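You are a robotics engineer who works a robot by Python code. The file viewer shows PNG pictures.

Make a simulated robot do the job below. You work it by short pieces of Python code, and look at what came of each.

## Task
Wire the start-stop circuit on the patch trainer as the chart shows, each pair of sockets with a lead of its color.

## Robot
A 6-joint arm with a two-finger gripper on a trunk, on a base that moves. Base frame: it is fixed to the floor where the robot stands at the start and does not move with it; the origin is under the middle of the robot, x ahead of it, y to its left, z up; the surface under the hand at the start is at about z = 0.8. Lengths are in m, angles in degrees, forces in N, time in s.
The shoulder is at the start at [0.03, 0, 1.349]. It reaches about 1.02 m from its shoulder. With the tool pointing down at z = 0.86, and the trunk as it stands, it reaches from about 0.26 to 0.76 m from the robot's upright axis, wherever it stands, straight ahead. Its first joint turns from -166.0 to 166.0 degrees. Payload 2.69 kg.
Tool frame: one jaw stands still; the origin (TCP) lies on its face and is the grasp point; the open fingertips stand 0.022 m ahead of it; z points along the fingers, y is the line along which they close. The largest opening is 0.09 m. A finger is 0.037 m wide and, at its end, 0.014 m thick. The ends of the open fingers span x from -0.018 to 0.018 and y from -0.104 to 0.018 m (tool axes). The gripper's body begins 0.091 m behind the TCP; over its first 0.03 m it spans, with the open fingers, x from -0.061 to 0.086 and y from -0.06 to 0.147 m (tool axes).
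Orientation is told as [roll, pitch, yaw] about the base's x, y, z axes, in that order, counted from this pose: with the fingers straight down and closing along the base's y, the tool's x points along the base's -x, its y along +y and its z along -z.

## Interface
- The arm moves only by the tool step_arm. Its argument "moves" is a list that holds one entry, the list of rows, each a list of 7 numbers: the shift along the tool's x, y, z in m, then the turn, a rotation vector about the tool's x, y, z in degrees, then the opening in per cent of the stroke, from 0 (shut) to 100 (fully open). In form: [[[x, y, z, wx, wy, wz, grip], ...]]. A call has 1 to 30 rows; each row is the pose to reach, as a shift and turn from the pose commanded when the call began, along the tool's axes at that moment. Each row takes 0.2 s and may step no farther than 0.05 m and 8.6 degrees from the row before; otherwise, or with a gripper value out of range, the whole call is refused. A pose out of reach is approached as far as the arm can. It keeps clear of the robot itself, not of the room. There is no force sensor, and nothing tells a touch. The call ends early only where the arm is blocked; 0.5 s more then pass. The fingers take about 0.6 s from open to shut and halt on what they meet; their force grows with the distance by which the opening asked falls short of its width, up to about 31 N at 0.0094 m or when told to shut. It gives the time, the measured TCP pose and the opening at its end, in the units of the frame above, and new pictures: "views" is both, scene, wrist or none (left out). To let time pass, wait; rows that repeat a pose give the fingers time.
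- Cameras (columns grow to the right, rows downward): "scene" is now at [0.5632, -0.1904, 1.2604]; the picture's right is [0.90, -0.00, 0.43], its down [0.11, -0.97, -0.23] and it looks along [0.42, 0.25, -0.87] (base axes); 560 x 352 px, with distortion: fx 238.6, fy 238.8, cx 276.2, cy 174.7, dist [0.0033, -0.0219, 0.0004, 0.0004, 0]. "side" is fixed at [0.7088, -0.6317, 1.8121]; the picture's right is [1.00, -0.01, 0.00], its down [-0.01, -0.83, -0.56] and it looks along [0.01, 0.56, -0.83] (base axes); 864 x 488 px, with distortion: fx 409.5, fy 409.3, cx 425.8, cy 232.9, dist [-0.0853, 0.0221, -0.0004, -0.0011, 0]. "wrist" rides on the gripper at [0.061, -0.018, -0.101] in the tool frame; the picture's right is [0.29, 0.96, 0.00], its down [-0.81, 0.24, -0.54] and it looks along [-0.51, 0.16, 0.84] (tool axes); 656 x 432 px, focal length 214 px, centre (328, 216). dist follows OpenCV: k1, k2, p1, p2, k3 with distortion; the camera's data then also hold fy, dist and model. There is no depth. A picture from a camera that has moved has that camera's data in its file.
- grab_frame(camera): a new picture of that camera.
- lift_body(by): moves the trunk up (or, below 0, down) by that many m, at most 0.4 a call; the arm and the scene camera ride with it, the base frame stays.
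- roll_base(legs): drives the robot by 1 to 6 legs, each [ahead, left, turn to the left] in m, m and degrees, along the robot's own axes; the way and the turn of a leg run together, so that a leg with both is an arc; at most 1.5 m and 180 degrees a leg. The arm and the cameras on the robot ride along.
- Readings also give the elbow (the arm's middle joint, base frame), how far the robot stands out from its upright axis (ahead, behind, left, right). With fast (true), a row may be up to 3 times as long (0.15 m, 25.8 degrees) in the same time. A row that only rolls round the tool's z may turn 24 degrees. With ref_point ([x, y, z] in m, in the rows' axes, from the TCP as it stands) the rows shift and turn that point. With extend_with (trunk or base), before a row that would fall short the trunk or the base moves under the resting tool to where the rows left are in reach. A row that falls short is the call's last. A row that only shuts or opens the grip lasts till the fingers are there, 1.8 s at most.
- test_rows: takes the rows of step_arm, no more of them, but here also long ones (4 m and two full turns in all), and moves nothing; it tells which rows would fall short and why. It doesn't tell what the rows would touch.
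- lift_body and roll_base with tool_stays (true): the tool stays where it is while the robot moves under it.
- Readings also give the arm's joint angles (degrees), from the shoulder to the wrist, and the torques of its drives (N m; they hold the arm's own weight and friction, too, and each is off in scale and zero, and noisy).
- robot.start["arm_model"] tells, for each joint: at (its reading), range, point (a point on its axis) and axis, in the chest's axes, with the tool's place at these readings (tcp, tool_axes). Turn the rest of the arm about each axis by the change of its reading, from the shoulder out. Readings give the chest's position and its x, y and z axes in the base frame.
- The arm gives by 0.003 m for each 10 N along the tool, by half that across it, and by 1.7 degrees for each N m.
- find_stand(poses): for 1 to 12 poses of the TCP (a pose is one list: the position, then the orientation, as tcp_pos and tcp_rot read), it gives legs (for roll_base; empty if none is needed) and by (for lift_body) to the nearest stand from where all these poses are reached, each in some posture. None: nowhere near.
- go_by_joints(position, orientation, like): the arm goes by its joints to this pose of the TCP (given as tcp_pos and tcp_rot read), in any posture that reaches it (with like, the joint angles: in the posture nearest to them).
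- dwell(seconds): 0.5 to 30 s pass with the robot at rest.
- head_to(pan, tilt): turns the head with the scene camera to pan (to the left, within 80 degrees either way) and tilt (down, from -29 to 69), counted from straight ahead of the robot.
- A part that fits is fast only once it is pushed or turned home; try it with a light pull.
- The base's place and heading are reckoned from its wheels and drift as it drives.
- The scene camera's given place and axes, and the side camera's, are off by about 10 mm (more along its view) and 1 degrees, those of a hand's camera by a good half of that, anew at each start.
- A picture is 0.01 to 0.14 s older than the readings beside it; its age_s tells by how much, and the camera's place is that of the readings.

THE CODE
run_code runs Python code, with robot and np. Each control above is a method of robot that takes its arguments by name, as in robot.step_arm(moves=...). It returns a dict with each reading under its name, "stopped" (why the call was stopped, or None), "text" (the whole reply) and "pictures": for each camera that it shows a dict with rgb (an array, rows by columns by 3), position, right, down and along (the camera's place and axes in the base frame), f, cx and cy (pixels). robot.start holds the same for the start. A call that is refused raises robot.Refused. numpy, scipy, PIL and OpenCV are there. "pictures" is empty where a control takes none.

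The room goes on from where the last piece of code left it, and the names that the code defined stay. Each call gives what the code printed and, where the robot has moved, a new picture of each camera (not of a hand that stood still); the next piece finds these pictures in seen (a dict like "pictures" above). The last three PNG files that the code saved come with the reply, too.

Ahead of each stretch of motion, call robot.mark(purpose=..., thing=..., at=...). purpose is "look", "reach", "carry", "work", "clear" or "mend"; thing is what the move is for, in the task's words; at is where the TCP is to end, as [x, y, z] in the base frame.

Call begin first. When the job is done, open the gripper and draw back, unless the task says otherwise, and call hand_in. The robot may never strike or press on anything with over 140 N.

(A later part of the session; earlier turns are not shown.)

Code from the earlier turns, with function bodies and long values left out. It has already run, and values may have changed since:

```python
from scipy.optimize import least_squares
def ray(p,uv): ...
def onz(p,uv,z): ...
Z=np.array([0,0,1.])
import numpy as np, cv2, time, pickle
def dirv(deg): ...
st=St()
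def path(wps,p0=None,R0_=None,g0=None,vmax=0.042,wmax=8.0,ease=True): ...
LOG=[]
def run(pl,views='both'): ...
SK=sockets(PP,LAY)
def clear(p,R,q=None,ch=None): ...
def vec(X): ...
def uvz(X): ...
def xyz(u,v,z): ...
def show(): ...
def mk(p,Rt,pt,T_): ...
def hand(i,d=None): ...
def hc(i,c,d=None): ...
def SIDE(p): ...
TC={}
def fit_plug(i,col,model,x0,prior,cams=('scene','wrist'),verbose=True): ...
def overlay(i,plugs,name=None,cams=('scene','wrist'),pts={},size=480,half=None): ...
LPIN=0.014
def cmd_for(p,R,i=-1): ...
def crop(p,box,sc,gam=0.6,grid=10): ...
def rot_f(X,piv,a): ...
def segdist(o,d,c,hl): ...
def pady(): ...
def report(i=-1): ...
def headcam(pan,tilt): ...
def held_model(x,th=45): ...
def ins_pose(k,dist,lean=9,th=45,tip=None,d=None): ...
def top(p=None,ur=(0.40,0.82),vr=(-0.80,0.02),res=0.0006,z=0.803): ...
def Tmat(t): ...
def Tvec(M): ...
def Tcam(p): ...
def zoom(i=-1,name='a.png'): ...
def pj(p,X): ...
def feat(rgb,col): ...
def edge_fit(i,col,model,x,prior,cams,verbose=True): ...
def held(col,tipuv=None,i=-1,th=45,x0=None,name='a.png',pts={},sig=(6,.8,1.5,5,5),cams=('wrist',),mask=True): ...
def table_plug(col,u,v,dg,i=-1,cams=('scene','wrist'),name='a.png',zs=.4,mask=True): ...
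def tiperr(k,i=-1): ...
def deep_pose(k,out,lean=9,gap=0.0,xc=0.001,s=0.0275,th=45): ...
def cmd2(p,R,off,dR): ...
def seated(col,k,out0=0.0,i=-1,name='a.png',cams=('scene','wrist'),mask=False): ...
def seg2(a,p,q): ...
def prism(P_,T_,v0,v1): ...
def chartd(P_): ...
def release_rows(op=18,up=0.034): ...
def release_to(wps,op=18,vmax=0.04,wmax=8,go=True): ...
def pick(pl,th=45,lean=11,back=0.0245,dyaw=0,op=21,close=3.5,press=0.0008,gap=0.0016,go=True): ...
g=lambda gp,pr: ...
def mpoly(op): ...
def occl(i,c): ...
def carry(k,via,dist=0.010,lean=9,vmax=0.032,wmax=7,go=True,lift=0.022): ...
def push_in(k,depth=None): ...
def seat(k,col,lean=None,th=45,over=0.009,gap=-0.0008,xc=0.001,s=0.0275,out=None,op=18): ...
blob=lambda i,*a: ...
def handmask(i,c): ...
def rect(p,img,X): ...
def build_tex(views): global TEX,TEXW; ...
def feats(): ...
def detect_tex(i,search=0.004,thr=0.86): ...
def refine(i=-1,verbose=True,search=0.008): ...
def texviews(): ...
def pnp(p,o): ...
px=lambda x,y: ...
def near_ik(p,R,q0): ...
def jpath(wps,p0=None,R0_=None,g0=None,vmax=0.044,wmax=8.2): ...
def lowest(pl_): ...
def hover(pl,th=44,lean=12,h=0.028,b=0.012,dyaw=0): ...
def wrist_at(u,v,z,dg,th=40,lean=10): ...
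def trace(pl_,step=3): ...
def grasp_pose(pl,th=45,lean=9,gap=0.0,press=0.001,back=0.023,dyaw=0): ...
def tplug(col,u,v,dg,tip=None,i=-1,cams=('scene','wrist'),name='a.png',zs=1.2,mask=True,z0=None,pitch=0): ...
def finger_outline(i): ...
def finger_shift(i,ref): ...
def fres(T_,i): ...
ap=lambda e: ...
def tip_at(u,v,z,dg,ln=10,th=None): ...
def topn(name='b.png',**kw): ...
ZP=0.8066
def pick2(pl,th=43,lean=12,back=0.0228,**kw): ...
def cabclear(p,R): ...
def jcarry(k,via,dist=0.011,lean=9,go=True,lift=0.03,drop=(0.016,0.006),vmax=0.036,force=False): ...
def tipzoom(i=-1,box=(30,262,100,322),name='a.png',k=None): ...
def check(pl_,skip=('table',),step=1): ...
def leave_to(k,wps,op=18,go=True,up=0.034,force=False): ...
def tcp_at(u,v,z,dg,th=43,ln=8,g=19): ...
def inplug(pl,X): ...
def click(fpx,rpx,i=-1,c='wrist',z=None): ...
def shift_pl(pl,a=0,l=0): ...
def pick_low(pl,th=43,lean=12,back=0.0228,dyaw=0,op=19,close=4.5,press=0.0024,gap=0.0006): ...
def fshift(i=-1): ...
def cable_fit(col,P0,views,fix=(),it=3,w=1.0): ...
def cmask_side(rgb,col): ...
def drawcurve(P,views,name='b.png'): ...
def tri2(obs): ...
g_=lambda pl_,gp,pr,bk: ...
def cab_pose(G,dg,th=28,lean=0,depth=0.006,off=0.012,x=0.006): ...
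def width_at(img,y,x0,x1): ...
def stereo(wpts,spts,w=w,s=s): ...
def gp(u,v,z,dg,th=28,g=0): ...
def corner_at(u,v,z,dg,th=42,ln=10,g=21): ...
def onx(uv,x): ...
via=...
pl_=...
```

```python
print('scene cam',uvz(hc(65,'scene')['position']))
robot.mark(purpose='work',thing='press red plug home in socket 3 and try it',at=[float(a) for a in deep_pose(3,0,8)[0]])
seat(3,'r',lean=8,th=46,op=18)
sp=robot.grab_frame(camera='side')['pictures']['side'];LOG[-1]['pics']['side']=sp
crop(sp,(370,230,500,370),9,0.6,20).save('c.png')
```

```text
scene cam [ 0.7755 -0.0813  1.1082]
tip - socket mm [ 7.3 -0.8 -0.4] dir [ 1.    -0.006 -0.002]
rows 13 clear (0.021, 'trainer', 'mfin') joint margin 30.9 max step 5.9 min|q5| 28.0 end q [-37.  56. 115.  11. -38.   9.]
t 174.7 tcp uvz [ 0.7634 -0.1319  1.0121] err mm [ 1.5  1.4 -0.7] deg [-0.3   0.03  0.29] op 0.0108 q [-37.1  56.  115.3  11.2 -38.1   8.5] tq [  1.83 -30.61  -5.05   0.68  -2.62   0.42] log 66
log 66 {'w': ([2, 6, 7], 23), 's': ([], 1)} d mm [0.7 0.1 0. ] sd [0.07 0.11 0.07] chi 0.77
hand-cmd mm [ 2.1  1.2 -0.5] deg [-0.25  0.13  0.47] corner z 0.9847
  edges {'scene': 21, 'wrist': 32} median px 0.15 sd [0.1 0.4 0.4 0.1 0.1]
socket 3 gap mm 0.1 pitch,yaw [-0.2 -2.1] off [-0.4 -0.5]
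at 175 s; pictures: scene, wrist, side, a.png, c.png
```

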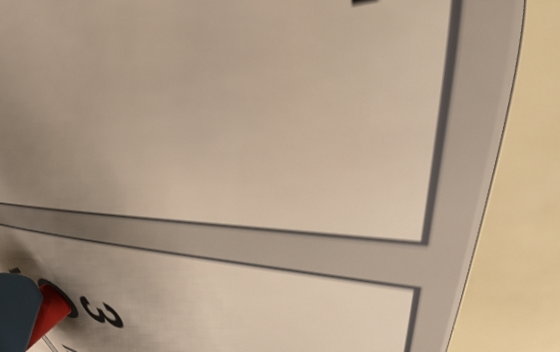

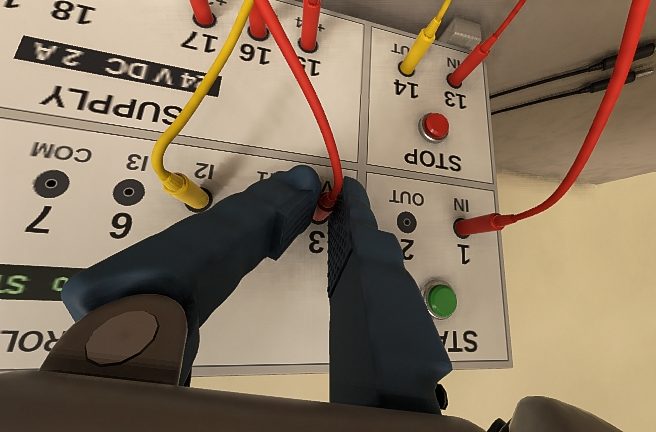

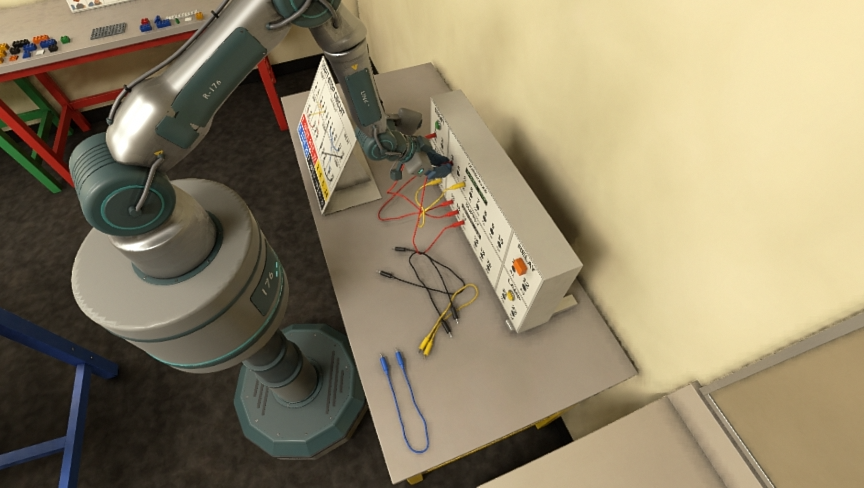

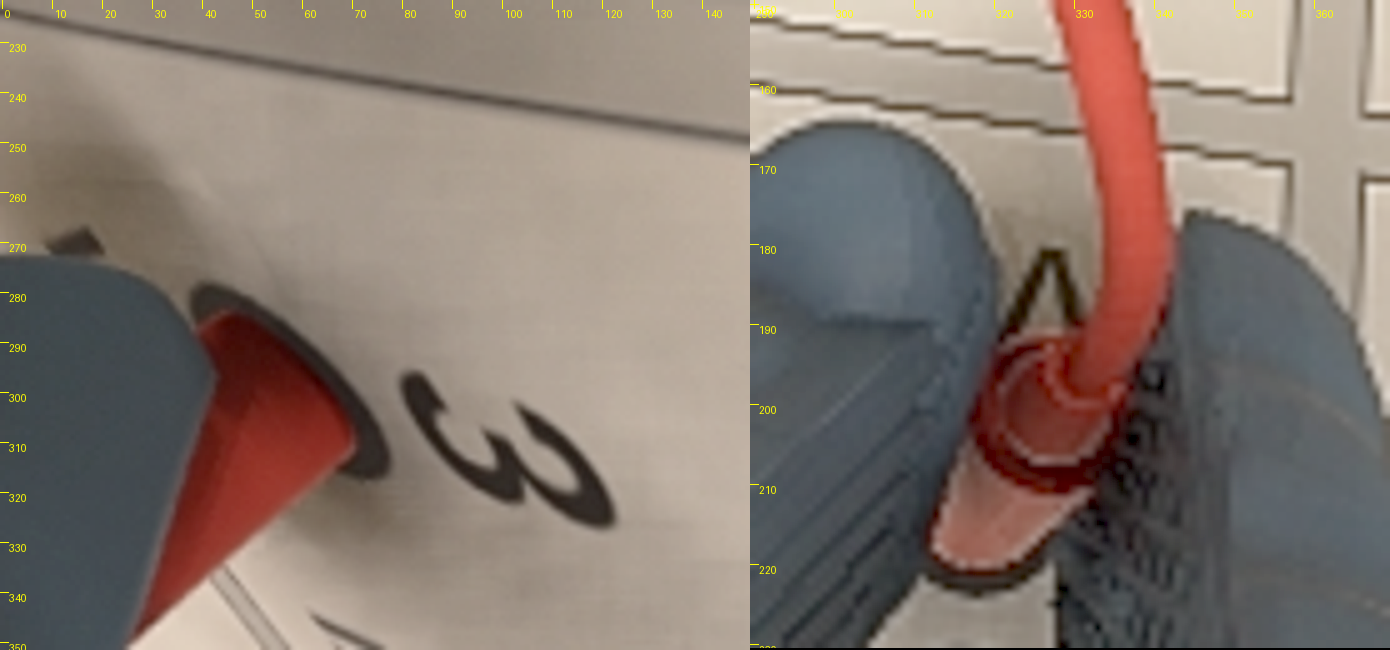

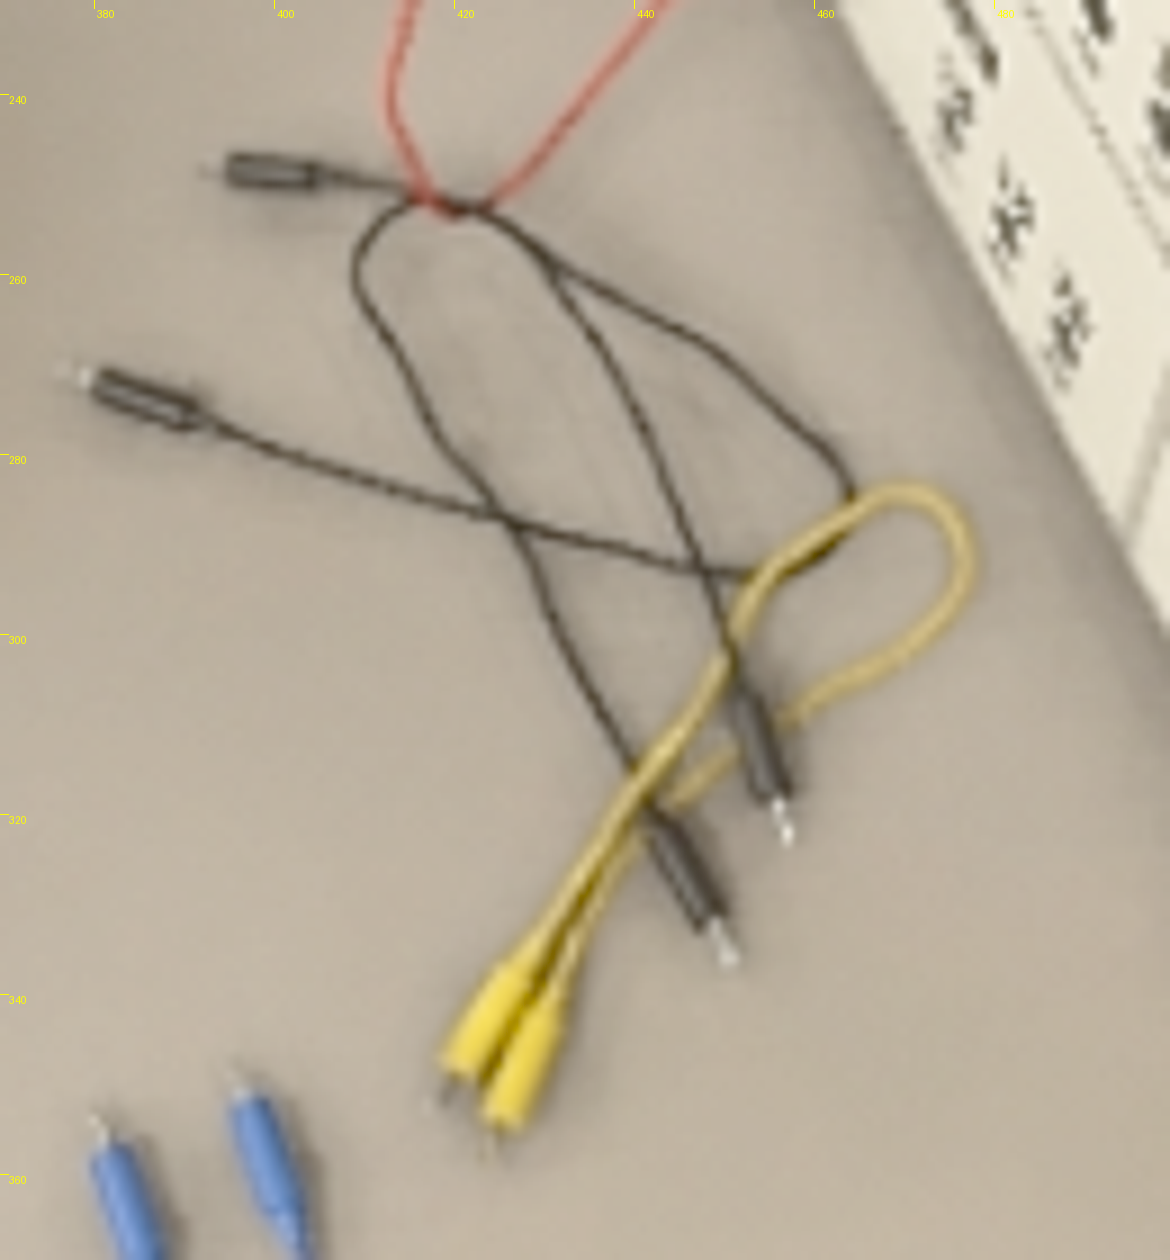

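```python
CAB={'r3':[(0.752,-0.136,1.004),(0.725,-0.145,0.975),(0.69,-0.18,0.90),(0.65,-0.235,0.83),(0.655,-0.265,0.81),(0.70,-0.26,0.835),(0.752,-0.236,0.863)],'y1':[(0.752,-0.216,1.004),(0.73,-0.21,0.97),(0.713,-0.177,0.897),(0.69,-0.175,0.861),(0.68,-0.21,0.855)]}
sd=hc(66,'side')
def sclick(f,r,i=-1,z=ZP):
    sd=SIDE(robot.grab_frame(camera='side')['pictures']['side']) if i is None else hc(i%len(LOG),'side')
    F=uvz(onz(sd,f,z));R=uvz(onz(sd,r,z));e=F-R;o=(float(F[0]),float(F[1]),float(np.degrees(np.arctan2(e[1],e[0]))));print(np.round(o,3),np.linalg.norm(e).round(3));return o
k2i=sclick((455.3,318.5),(452,306.5),66,ZP+.003);k2o=sclick((448.7,331.7),(442.8,321),66);k1o=sclick((380,271.8),(391,275.3),66);k1i=sclick((394.5,248.5),(405,249),66)
ph,Rh=hover(k2i,th=43,lean=12,h=0.03)
wps=[tcp_at(0.715,-0.235,1.07,-8,45,9),tcp_at(0.675,-0.37,1.0,-50,43,11),(ph+0.045*Z,Rh,19),(ph,Rh,19)]
pl_=leave_to(3,wps,op=18,go=False);trace(pl_,2);print([cabclear(p,R) for p,R,g in pl_[4::2]])
```

```text
[  0.669  -0.478 -98.787] 0.035
[  0.639  -0.504 -84.816] 0.032
[  0.529  -0.273 139.277] 0.033
[  0.591  -0.215 155.465] 0.03
rows 16 clear (0.003, 'trainer', 'head') joint margin 17.5 max step 11.3 min|q5| 39.0 end q [-21.  79.  92.  97. -44.   3.]
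lowest finger z 0.873
0 [ 0.762 -0.133  1.013] [-37.  56. 116.  11. -39.   9.] (0.004, 'plug3', 'ffin')
2 [ 0.759 -0.133  1.033] [-37.  53. 118.  11. -38.   9.] (0.024, 'plug3', 'ffin')
4 [ 0.725 -0.194  1.064] [-31.  47. 127.   8. -39.  10.] (0.063, 'plug5', 'mfin')
6 [ 0.717 -0.264  1.063] [-25.  47. 129.  11. -42.  14.] (0.073, 'plug5', 'ffin')
8 [ 0.706 -0.315  1.037] [-24.  50. 128.  23. -44.  16.] (0.078, 'trainer', 'head')
10 [ 0.682 -0.361  1.007] [-23.  54. 126.  37. -45.  17.] (0.074, 'trainer', 'head')
12 [ 0.661 -0.4    0.982] [-22.  58. 123.  53. -45.  16.] (0.073, 'trainer', 'head')
14 [ 0.656 -0.43   0.966] [-22.  62. 116.  71. -45.  11.] (0.06, 'trainer', 'head')
16 [ 0.661 -0.443  0.939] [-21.  67. 105.  90. -45.   5.] (0.029, 'trainer', 'head')
18 [ 0.678 -0.442  0.873] [-21.  76.  93.  98. -45.   3.] (0.003, 'trainer', 'head')
19 [ 0.677 -0.442  0.857] [-21.  79.  92.  97. -44.   3.] (0.005, 'trainer', 'head')
[(0.071, 'y1', 'mfin'), (0.082, 'y1', 'ffin'), (0.094, 'y1', 'ffin'), (0.117, 'y1', 'head'), (0.115, 'y1', 'head'), (0.103, 'y1', 'head'), (0.098, 'y1', 'wrist'), (0.043, 'y1', 'wrist')]
at 175 s; pictures: none, as the robot has not moved
```

```python
ph,Rh=hover(k2i,th=43,lean=12,h=0.03,dyaw=11)
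wps=[tcp_at(0.715,-0.235,1.07,-8,45,9),tcp_at(0.675,-0.37,1.0,-48,43,11),(ph+0.045*Z,Rh,19),(ph,Rh,19)]
robot.mark(purpose='reach',thing='top black plug, for the lead 7-18',at=[float(a) for a in ph])
pl_=leave_to(3,wps,op=18,go=True)
crop(LOG[-1]['pics']['wrist'],(230,40,430,220),6,gam=0.55,grid=20).save('a.png');crop(LOG[-1]['pics']['scene'],(0,150,200,352),5,gam=0.55,grid=20).save('b.png')
```

```text
rows 14 clear (0.024, 'trainer', 'head') joint margin 17.5 max step 11.7 min|q5| 39.0 end q [-21.  78.  97.  81. -43.  10.]
lowest finger z 0.875
t 179.0 tcp uvz [ 0.6767 -0.4406  0.8561] err mm [ 0.5  0.6 -0.7] deg [-0.17 -0.04 -0.42] op 0.0168 q [-21.2  77.6  97.4  81.6 -43.7  10.5] tq [ -0.16 -31.8   -3.82  -0.03  -2.11   0.28] log 67
log 67 {'w': ([21, 22, 20], 11), 's': ([], 0)} d mm [-0.2 -0.8 -0.3] sd [0.22 0.12 0.18] chi 0.38
hand-cmd mm [-0.2 -0.  -1.2] deg [-0.29 -0.03 -0.38] corner z 0.8284
at 179 s; pictures: scene, wrist, side, a.png, b.png
```

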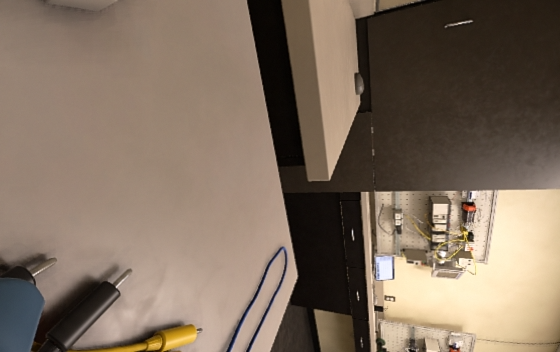

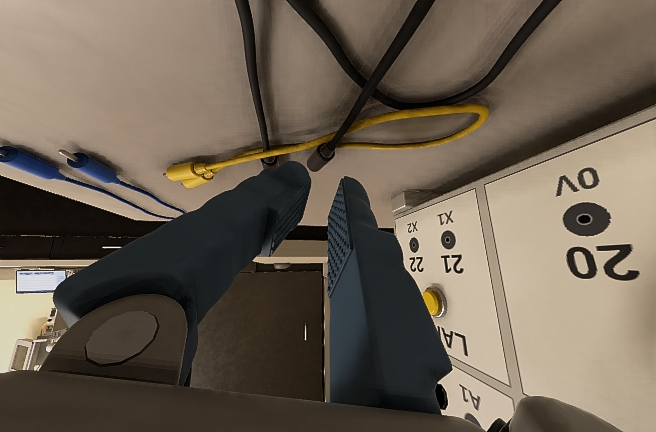

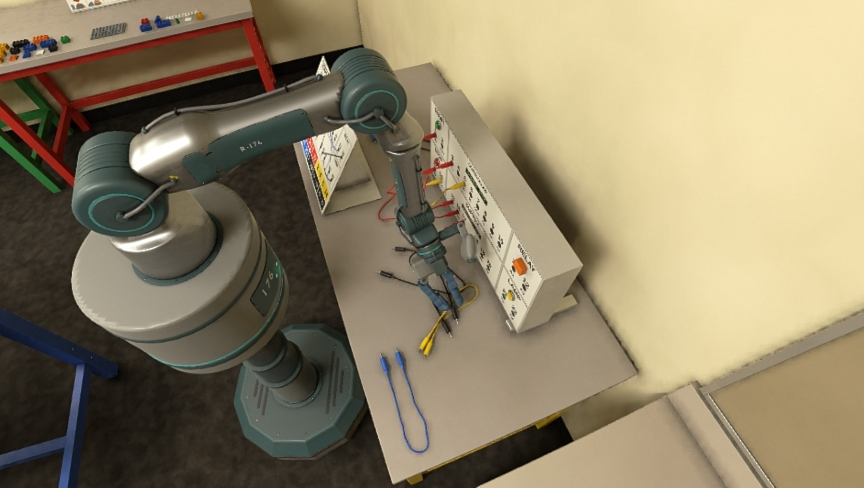

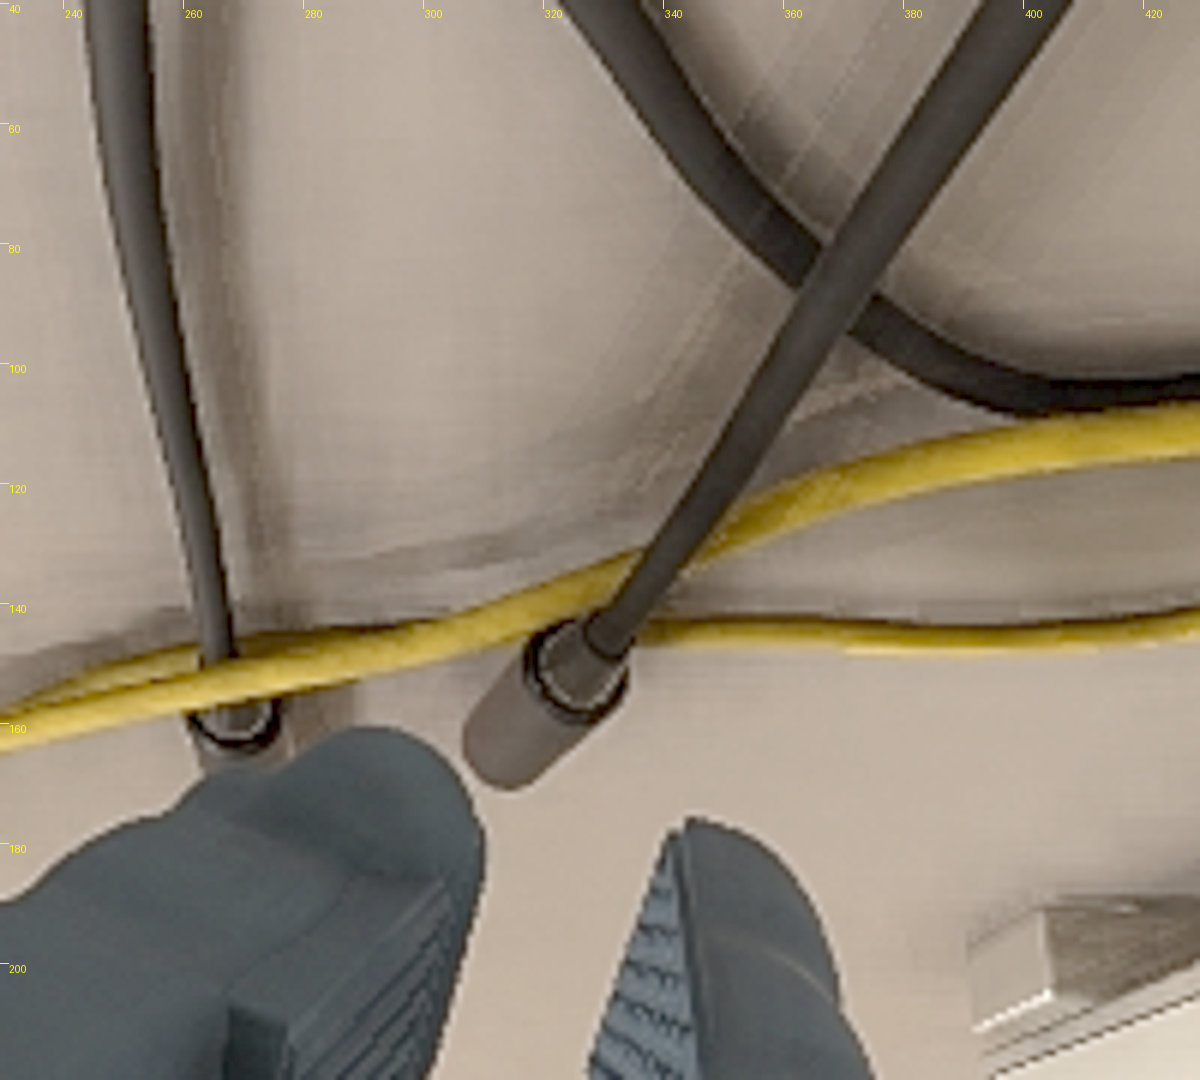

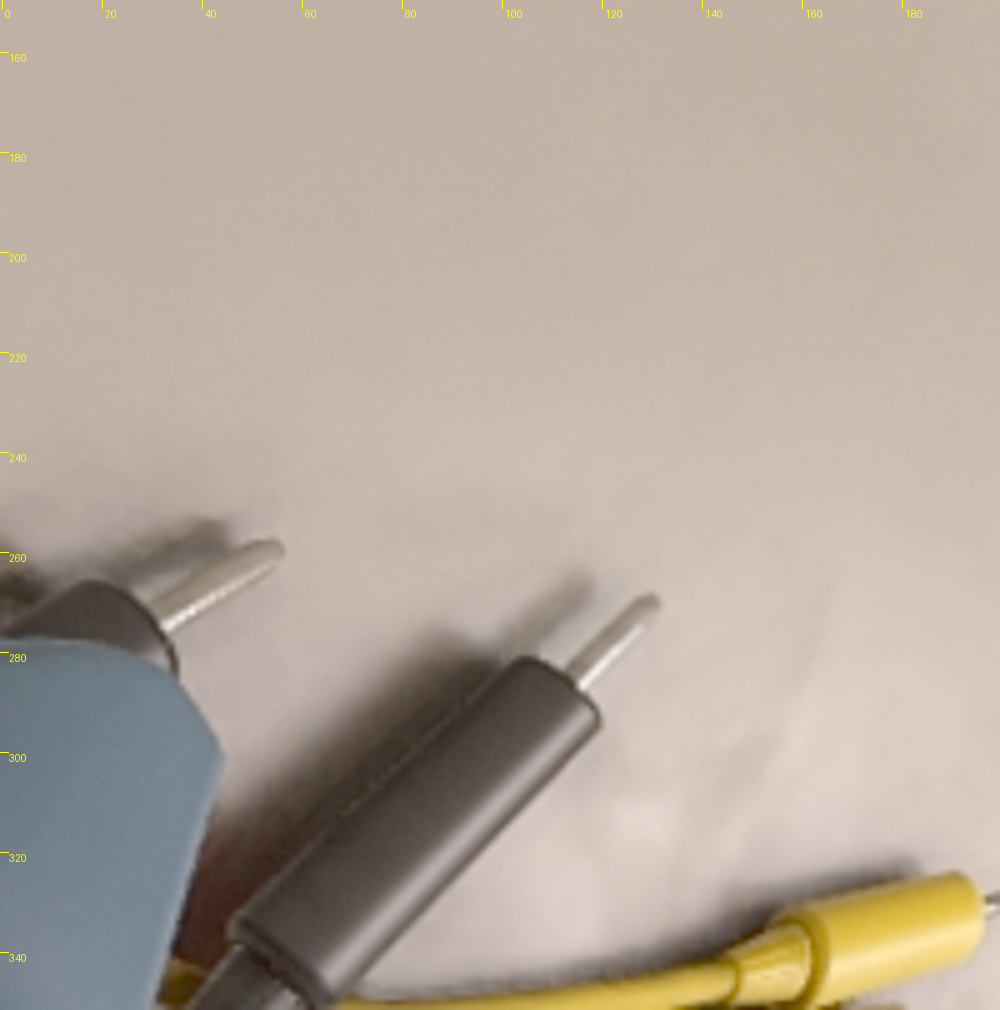

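```python
def hc(i,c,d=None):
    if c=='side': return SIDE(LOG[i]['pics']['side'])
    p,R=hand(i,d);q=mk(LOG[i]['pics'][c],R,p,TC[c])
    if c=='scene' and 'ss' in LOG[i]: q['cx']=q['cx']+LOG[i]['ss'][0];q['cy']=q['cy']+LOG[i]['ss'][1]
    return q
LOG[67]['ss']=fshift(67)
print(pj(hc(67,'scene'),xyz(.669,-.478,.81)),pj(mk(LOG[67]['pics']['scene'],*hand(67)[::-1],TC['scene']),xyz(.669,-.478,.81)))
fr=tri2([(67,'wrist',(314.3,163)),(67,'scene',(25.5,277))])
w=hc(67,'wrist');d=ray(w,(325.7,151.3));d/=np.linalg.norm(d);t=np.arange(.1,.2,.0002);X=w['position']+t[:,None]*d;L=np.linalg.norm(X-fr,axis=1);j=np.argmin(abs(L[:L.argmin()]-.030));rr=X[j];e=vec(fr-rr)
print('rear',uvz(rr),'dia px',214*.012/((rr-w['position'])@w['along']),'dir',np.degrees(np.arctan2(e[1],e[0])),'pitch',np.degrees(np.arcsin(e[2]/np.linalg.norm(e))))
f=uvz(fr);k2i=tplug('k',f[0],f[1],np.degrees(np.arctan2(e[1],e[0])),tip=np.array([56,259]),cams=('wrist','scene'),zs=1.5,z0=f[2],pitch=10,mask=False,name='a.png')
```

```text
scene shift (array([3.5021, 4.0307]), np.float64(0.3425361466200167))
[ 34.648  282.9977] [ 31.1459 278.967 ]
[ 0.6719 -0.4774  0.8062] [array([ 0., -0.]), array([0., 0.])]
rear [ 0.6744 -0.4481  0.812 ] dia px 18.27546233586535 dir -94.78092373262665 pitch -11.277544899544575
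  edges {'wrist': 53, 'scene': 10} median px 0.38 sd [0.1 0.1 0.4 0.1 0.8]
plug u,v,dir,z [  0.6718  -0.4776 -94.5656   0.807 ] moved [-0.2 -0.2  0.2  0.8 -1.7]
at 179 s; pictures: a.png
```

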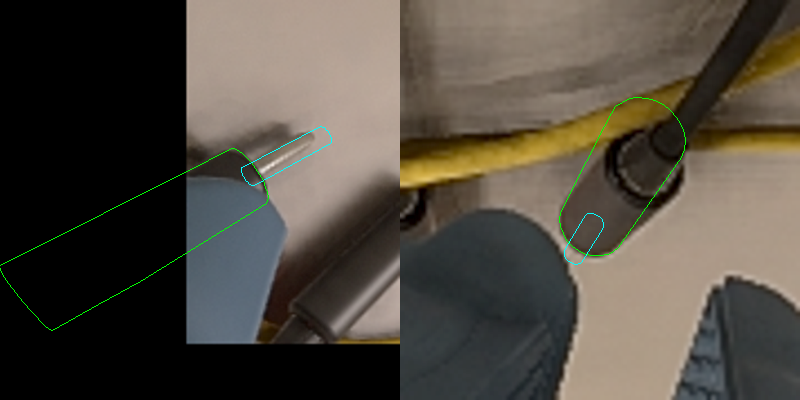

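```python
def tplug(col,u,v,dg,tip=None,i=-1,cams=('scene','wrist'),name='a.png',zs=1.2,mask=True,z0=None,pitch=0,p0=0):
    i%=len(LOG);z0=z0 or ZP
    def model(x):
        d=dirv(dg+x[2]);d=d*np.cos(np.radians(p0+x[4]))+Z*np.sin(np.radians(p0+x[4]));return xyz(u+x[0]*1e-3,v+x[1]*1e-3,z0+x[3]*1e-3),d
    def prior(x):
        r=[x[0]/8,x[1]/8,x[2]/12,x[3]/zs,x[4]/(pitch or .05)]
        if tip is not None: f,d=model(x);r+=list((pj(hc(i,'scene'),f+d*LPIN)-tip)*2)
        return r
    x=fit_plug(i,col,model,np.zeros(5),prior,cams,verbose=False) if mask and col!='k' else np.zeros(5)
    x=edge_fit(i,col,model,x,prior,cams)
    out=tuple(float(a) for a in(u+x[0]*1e-3,v+x[1]*1e-3,dg+x[2],z0+x[3]*1e-3,p0+x[4]));print('plug u,v,dir,z,pitch',np.round(out,4),'moved',x.round(1))
    if name: overlay(i,[model(x)],name,size=400)
    return out
k2i=tplug('k',0.6719,-0.4778,-94.8,tip=np.array([56,259]),cams=('wrist','scene'),zs=1.0,z0=0.8064,pitch=4,p0=-11,name='a.png')
w=hc(67,'wrist')
for uv in[(400,146),(360,144.5),(340,144.5),(300,147),(285,147)]: print('2nd leg',inplug(k2i,onz(w,uv,0.802)))
for uv,z in[((380,116),.808),((355,125),.809),((320,140),.812),((290,149),.814),((270,153),.815)]: print('1st leg',inplug(k2i,onz(w,uv,z)))
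print('outer plug rear',inplug(k2i,onz(w,(268.5,157),.809)))
```

```text
edges {'wrist': 70, 'scene': 9} median px 0.17 sd [0.1 0.1 0.4 0.1 0.4]
plug u,v,dir,z,pitch [  0.6716  -0.4769 -93.8449   0.8069 -12.0369] moved [-0.3  0.9  1.   0.5 -1. ]
2nd leg [-34.   55.3   2. ]
2nd leg [-27.8  26.7   2. ]
2nd leg [-23.8  13.1   2. ]
2nd leg [-12.8 -13.4   2. ]
2nd leg [ -9.8 -23.7   2. ]
1st leg [-64.9  20.2   8. ]
1st leg [-55.5   9.9   9. ]
1st leg [-40.5  -6.2  12. ]
1st leg [-28.8 -22.3  14. ]
1st leg [-22.2 -34.1  15. ]
outer plug rear [ -5.1 -34.6   9. ]
at 179 s; pictures: a.png
```

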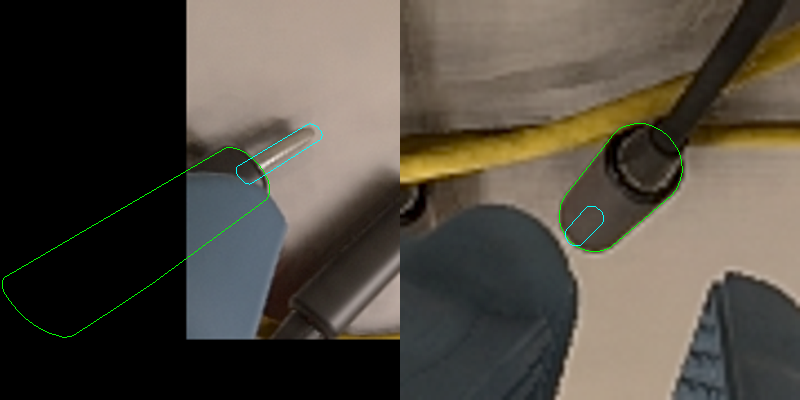

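```python
def axis_at(pl,back): return (pl[0],pl[1],pl[2],pl[3]-back*np.sin(np.radians(pl[4])) if len(pl)>4 else pl[3])
def down_to(pl,th=43,lean=12,back=0.0228,dyaw=0,op=19,press=0.0,gap=0.0016):
    g=lambda gp,pr:cmd_for(*grasp_pose(axis_at(pl,back),th=th,lean=lean,gap=gp,press=pr,back=back,dyaw=dyaw))
    p0,R=g(gap+0.001,-0.016);p1,_=g(gap,press)
    pl_=path([(p0,R,op),(p1,R,op)],vmax=0.018,wmax=6)
    if check(pl_): run(pl_);show();refine();report();zoom()
robot.mark(purpose='reach',thing='top black plug, for the lead 7-18',at=[float(a) for a in grasp_pose(axis_at(k2i,.0228),38,12)[0]])
down_to(k2i,th=38,dyaw=5,back=0.0225,press=-0.0005,op=18.5)
k2i=tplug('k',*k2i[:3],cams=('wrist',),zs=0.5,z0=k2i[3],pitch=4,p0=k2i[4],name='b.png')
```

```text
rows 4 clear (0.028, 'trainer', 'head') joint margin 39.2 max step 3.8 min|q5| 38.0 end q [-17.  79.  97.  76. -38.  12.]
t 180.2 tcp uvz [ 0.6745 -0.4544  0.8352] err mm [0.7 0.7 0.6] deg [-0.15  0.1  -0.06] op 0.0168 q [-17.7  78.5  97.1  76.4 -38.4  12.4] tq [ -1.08 -29.93  -3.97  -0.05  -1.92   0.48] log 68
log 68 {'w': ([21, 22], 9), 's': ([], 0)} d mm [-0.7 -0.7 -0.3] sd [0.25 0.16 0.22] chi 0.52
hand-cmd mm [-0.3  0.8  0.4] deg [-0.33  0.14 -0.07] corner z 0.8077
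  edges {'wrist': 72} median px 0.15 sd [0.2 0.8 0.5 0.4 0.6]
plug u,v,dir,z,pitch [  0.6712  -0.4788 -95.2559   0.8075  -7.2201] moved [-0.4 -1.9 -1.4  0.6  4.8]
at 181 s; pictures: scene, wrist, side, a.png, b.png
```

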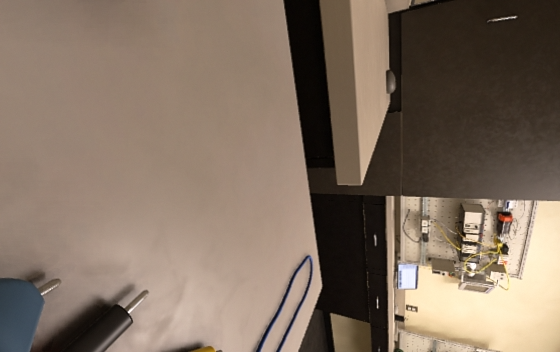

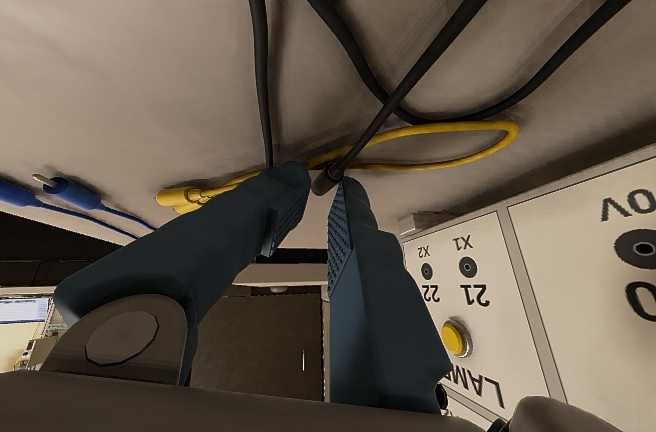

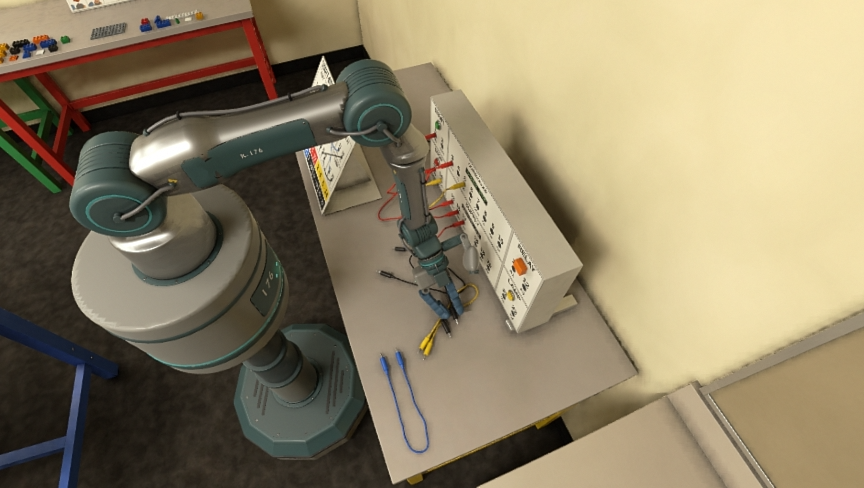

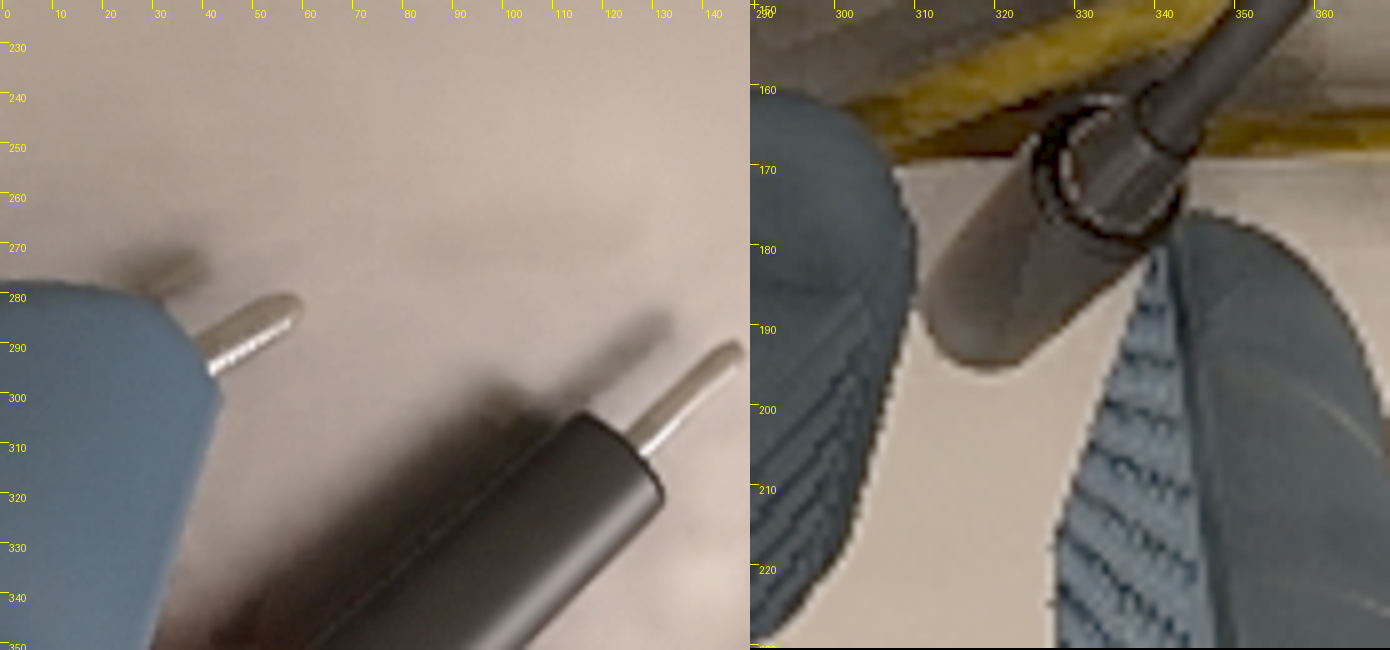

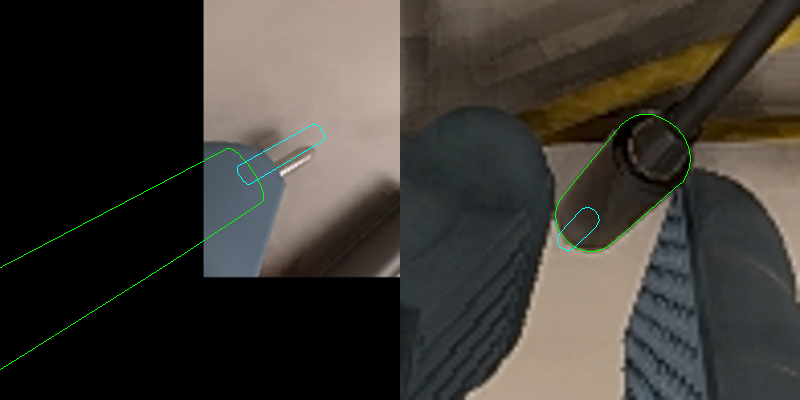

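```python
LOG[68]['ss']=fshift(68)
k2i=tplug('k',*k2i[:3],tip=np.array([60,282]),cams=('wrist',),zs=0.5,z0=k2i[3],pitch=4,p0=k2i[4],name=None)
def pick_low(pl,th=43,lean=12,back=0.0228,dyaw=0,op=None,close=4.5,press=0.0024,gap=0.0006,pre=True):
    op=st.g if op is None else op
    g=lambda gp,pr:cmd_for(*grasp_pose(axis_at(pl,back),th=th,lean=lean,gap=gp,press=pr,back=back,dyaw=dyaw))
    p1,R=g(gap+0.0007,-0.001);p2,_=g(gap,press)
    pl_=(path([(p1,R,op)],vmax=0.02,wmax=6,ease=False) if pre else [])+[(p2,R,op),(p2,R,op),(p2,R,close)]
    st.th=th;st.lean=lean
    if check(pl_): run(pl_);show();refine();report();zoom()
pick_low(k2i,th=38,dyaw=4,back=0.0228,press=0.0028,pre=False)
```

```text
scene shift (array([3.4197, 4.5966]), np.float64(0.17208062731950063))
  edges {'wrist': 71} median px 0.13 sd [0.1 0.2 0.3 0.1 0.4]
plug u,v,dir,z,pitch [  0.6709  -0.4766 -94.2793   0.8084  -8.1584] moved [-0.3  2.2  1.   0.9 -0.9]
rows 3 clear (0.024, 'table', 'mfin') joint margin 38.5 max step 1.6 min|q5| 38.0 end q [-17.  80.  95.  78. -38.  12.]
t 181.6 tcp uvz [ 0.6726 -0.4558  0.8296] err mm [-0.5 -0.4 -0.1] deg [-0.04 -0.16  0.17] op 0.009 q [-17.6  79.2  96.3  77.3 -38.3  13.1] tq [ -1.19 -29.34  -3.63   0.1   -1.99   0.28] log 69
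log 69 {'w': ([21, 22], 7), 's': ([], 0)} d mm [-0.5  0.1 -0.2] sd [0.52 0.25 0.2 ] chi 0.41
hand-cmd mm [-1.4  0.5  0. ] deg [-0.07 -0.13  0.2 ] corner z 0.8025
at 182 s; pictures: scene, wrist, side, a.png
```

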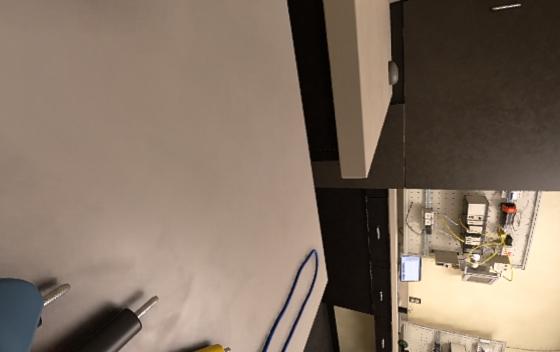

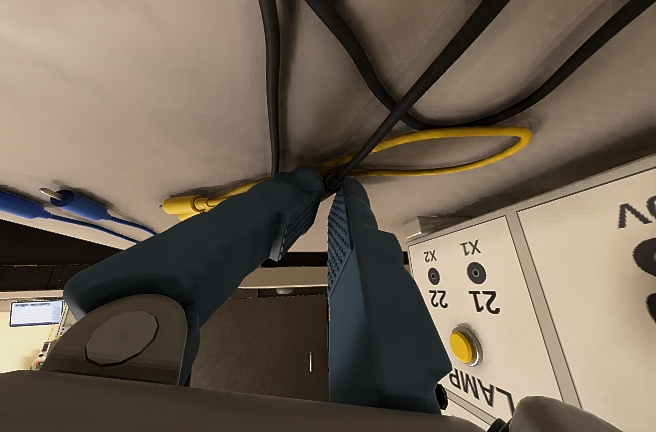

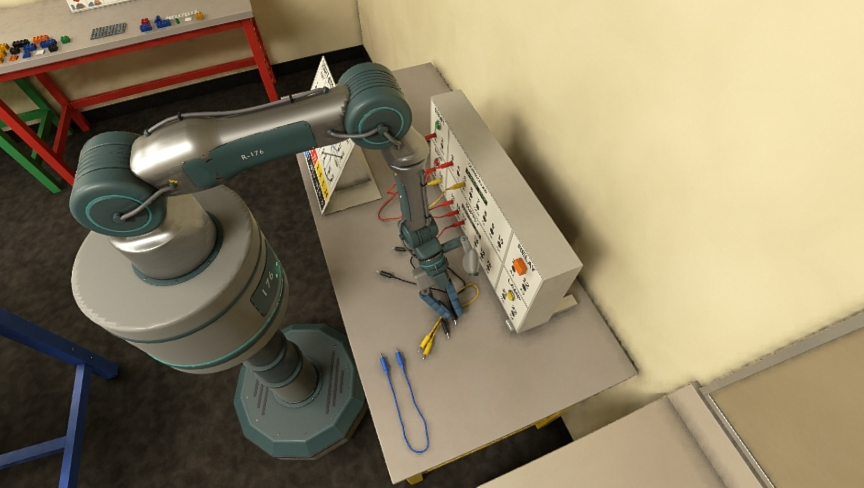

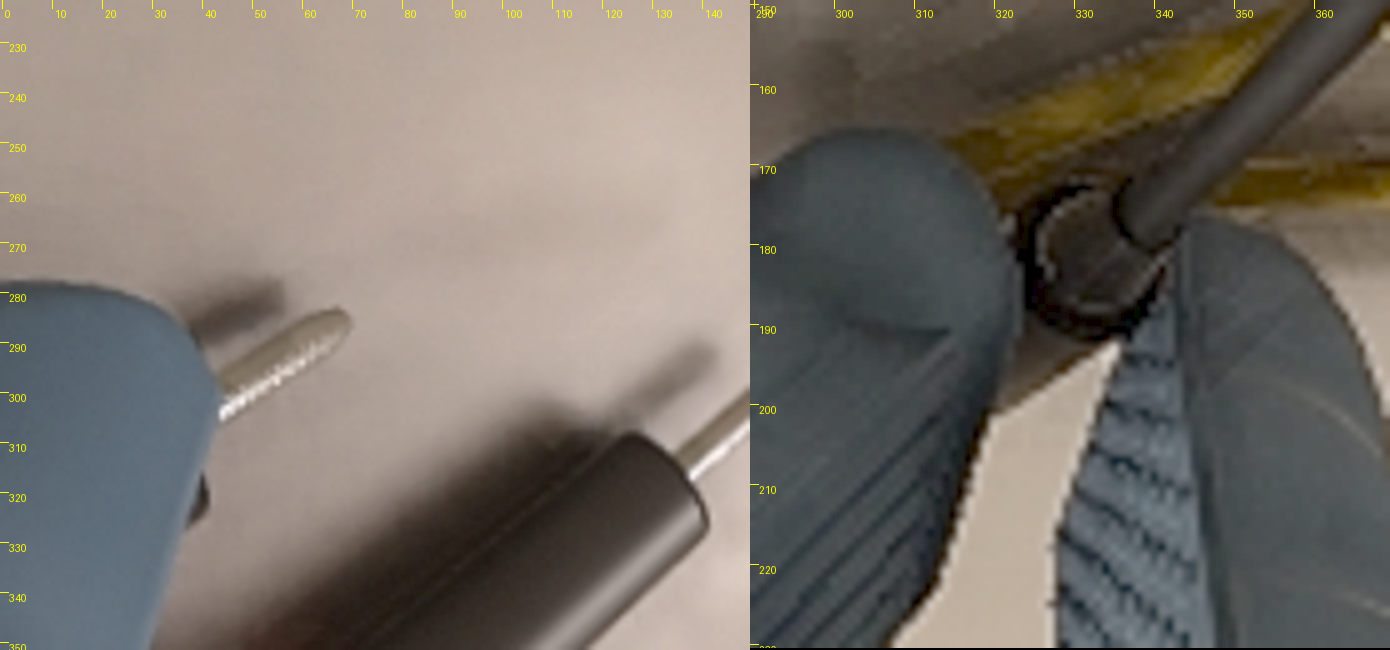

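```python
def toolcam(c): return mk(LOG[64]['pics'][c],np.eye(3),np.zeros(3),TC[c])
WT,ST=toolcam('wrist'),toolcam('scene')
for hx,th,rear,sl in[([-2.5,-0.4,4.1,0.4,-7.7],43,(334,179),(342,170.5)),([-4.5,0.2,3.5,2.1,-4.4],42,(335,175.5),(342.5,163.5))]:
    t,d=held_model(hx,th);ss=np.arange(.02,.06,.0002);q=pj(WT,t-(LPIN+ss)[:,None]*d)
    for uv in(rear,sl):
        j=np.linalg.norm(q-uv,axis=1).argmin();print(uv,'s',ss[j].round(4),'res',(q[j]-uv).round(2),'dia px',(214*.012/((t-(LPIN+ss[j])*d-WT['position'])@WT['along'])).round(1))
crop(LOG[69]['pics']['wrist'],(310,160,356,206),20,gam=0.45,grid=5).save('a.png')
```

```text
(334, 179) s 0.031 res [-0.13 -0.18] dia px 21.3
(342, 170.5) s 0.0428 res [0.06 0.04] dia px 23.4
(335, 175.5) s 0.0306 res [0.21 0.18] dia px 21.6
(342.5, 163.5) s 0.0438 res [1.07 0.78] dia px 24.0
at 182 s; pictures: a.png
```

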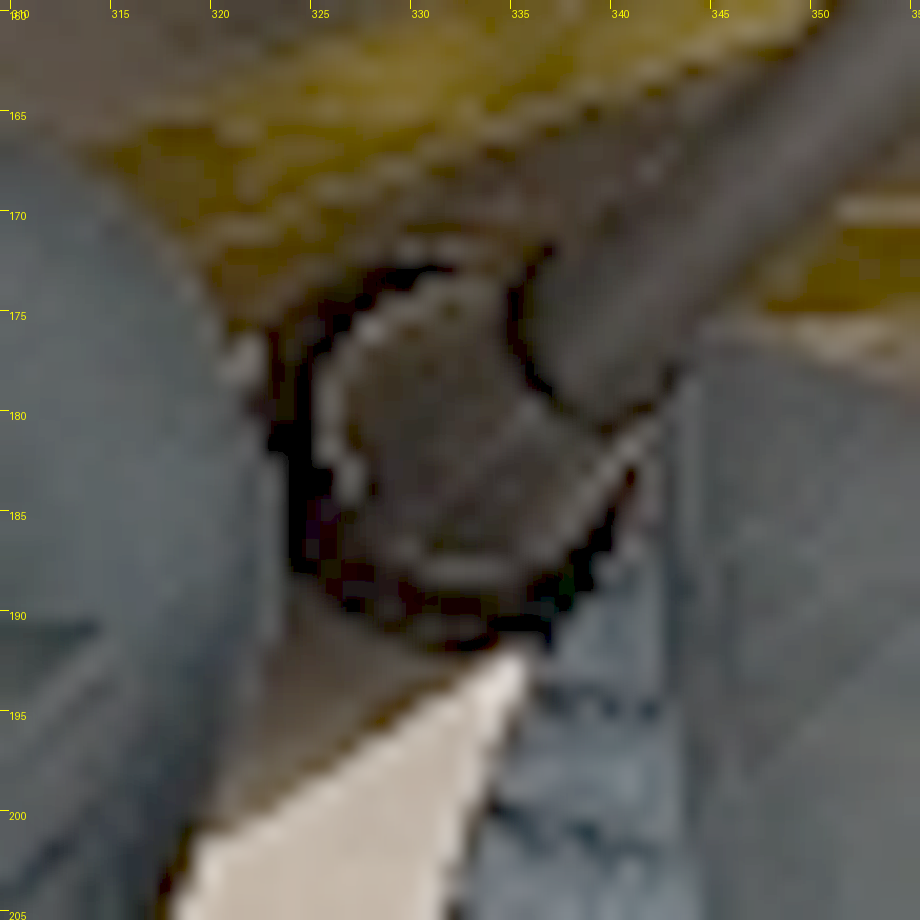

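```python
def held2(tip,rear,edges=(),sleeve=None,th=None,i=-1,name='a.png',k=None):
    i%=len(LOG);th=th or st.th
    def f(x):
        t,d=held_model(x,th);r=list(np.array(x)/(6,.8,2.5,8,7)*.5)+list((pj(ST,t)-tip)/.5)+list((pj(WT,t-(LPIN+.0308)*d)-rear)/.3)
        if sleeve is not None: r+=list((pj(WT,t-(LPIN+.043)*d)-sleeve)/.7)
        for uv in edges:
            n=np.cross(ray(WT,uv),d);n/=np.linalg.norm(n);r.append((abs(n@(t-WT['position']))-RE)/.0002)
        return np.array(r)
    s=least_squares(f,np.zeros(5));x=s.x;t,d=held_model(x,th);hp,hR=hand(i)
    print('held x',x.round(1),'sd',np.sqrt(np.diag(np.linalg.inv(s.jac.T@s.jac))).round(1),'res',s.fun[5:].round(1),'room',((t-[-.018,0,.022])@d).round(4),'dir',vec(hR@d).round(3))
    if k: print('tip -',k,(vec(hp+hR@t-SK[k])*1e3).round(1))
    if name: overlay(i,[(hp+hR@(t-d*LPIN),hR@d)],name,half=0.024,size=500)
    st.tip,st.d,st.hx,st.th=t,d,x,th;return x
# radius as seen on a red grip with known pose
t,d=held_model([-2.5,-0.4,4.1,0.4,-7.7],43)
for uv in[(325,200),(333,193)]:
    n=np.cross(ray(WT,uv),d);n/=np.linalg.norm(n);print(abs(n@(t-WT['position'])))
RE=0.0062
sh=fshift(69)
held2(np.array([69.3,285])-sh,(332.2,181.7),[(321,200.2),(333,193)],(339.3,176),th=46)
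for ln in(5,9): p,R=ins_pose(18,0,ln,46);print(clear(p,R,near_ik(p,R,st.q),st.ch),cabclear(p,R),near_ik(p,R,st.q).round())
```

```text
0.005880295600659287
0.005763914401180792
scene shift (array([3.7673, 4.7754]), np.float64(0.1483097483509626))
held x [ 0.7 -0.4  3.6 -1.8 -9.3] sd [0.2 0.1 0.1 0.4 0.4] res [-0.1 -0.2 -1.  -0.3  1.2 -0.4  0.2 -0.9] room 0.0144 dir [-0.123 -0.971 -0.203]
(0.037, 'trainer', 'mfin') (0.033, 'y1', 'head') [-11.  75. 107. -22. -51.   5.]
(0.037, 'trainer', 'mfin') (0.04, 'y1', 'head') [ -9.  76. 106. -27. -52.  10.]
at 182 s; pictures: a.png
```

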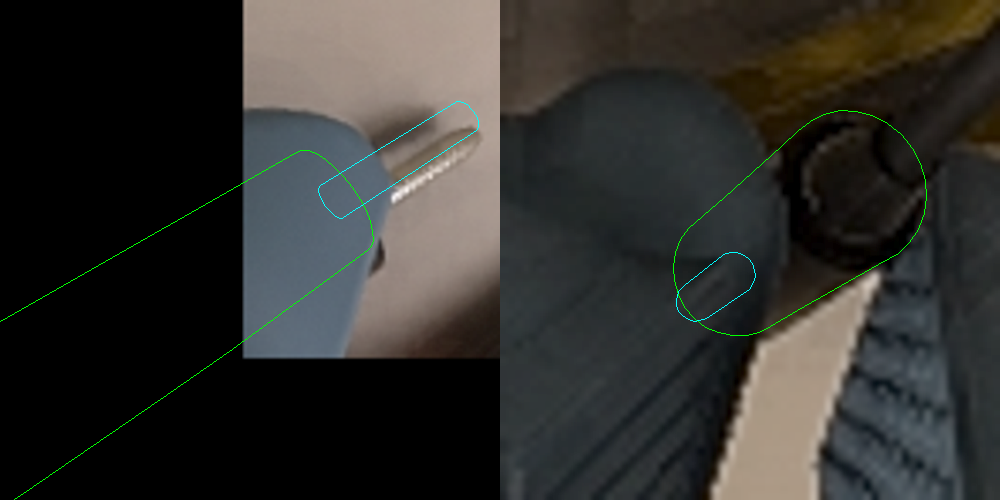

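```python
RE=0.0059
via=[tip_at(0.695,-0.45,0.885,-70,10),tip_at(0.735,-0.365,0.89,-25,7)]
pl_=jcarry(18,via,lean=6,go=False,lift=0.025);print(lowest(pl_),min(cabclear(p,R) for p,R,g in pl_))
robot.mark(purpose='carry',thing='black plug to socket 18',at=[float(a) for a in pl_[-1][0]])
pl_=jcarry(18,via,lean=6,go=True,lift=0.025);fshift();topn()
crop(LOG[-1]['pics']['wrist'],(310,160,356,206),16,gam=0.45,grid=5).save('c.png')
```

```text
rows 15 clear (0.025, 'trainer', 'head') joint margin 29.1 max step 9.4 min|q5| 38.0 end q [-10.  75. 109. -23. -53.   6.]
0.815 (0.043, 'y1', 'head')
rows 15 clear (0.025, 'trainer', 'head') joint margin 29.1 max step 9.4 min|q5| 38.0 end q [-10.  75. 109. -23. -53.   6.]
t 185.3 tcp uvz [ 0.7412 -0.312   0.8814] err mm [-0.4  1.  -0.5] deg [-0.01  0.02 -0.2 ] op 0.009 q [-10.8  75.  109.2 -22.  -53.1   5.4] tq [ -0.81 -29.09  -2.73   0.05  -2.13   0.44] log 70
log 70 {'w': ([2, 20], 11), 's': ([18], 13)} d mm [-0.2  0.1 -0. ] sd [0.06 0.06 0.09] chi 0.67
hand-cmd mm [-0.4  1.  -0.5] deg [-0.05  0.07 -0.15] corner z 0.8538
scene shift (array([ 1.2526, -0.6501]), np.float64(0.2317330082918858))
at 185 s; pictures: scene, wrist, side, a.png, b.png, c.png
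```

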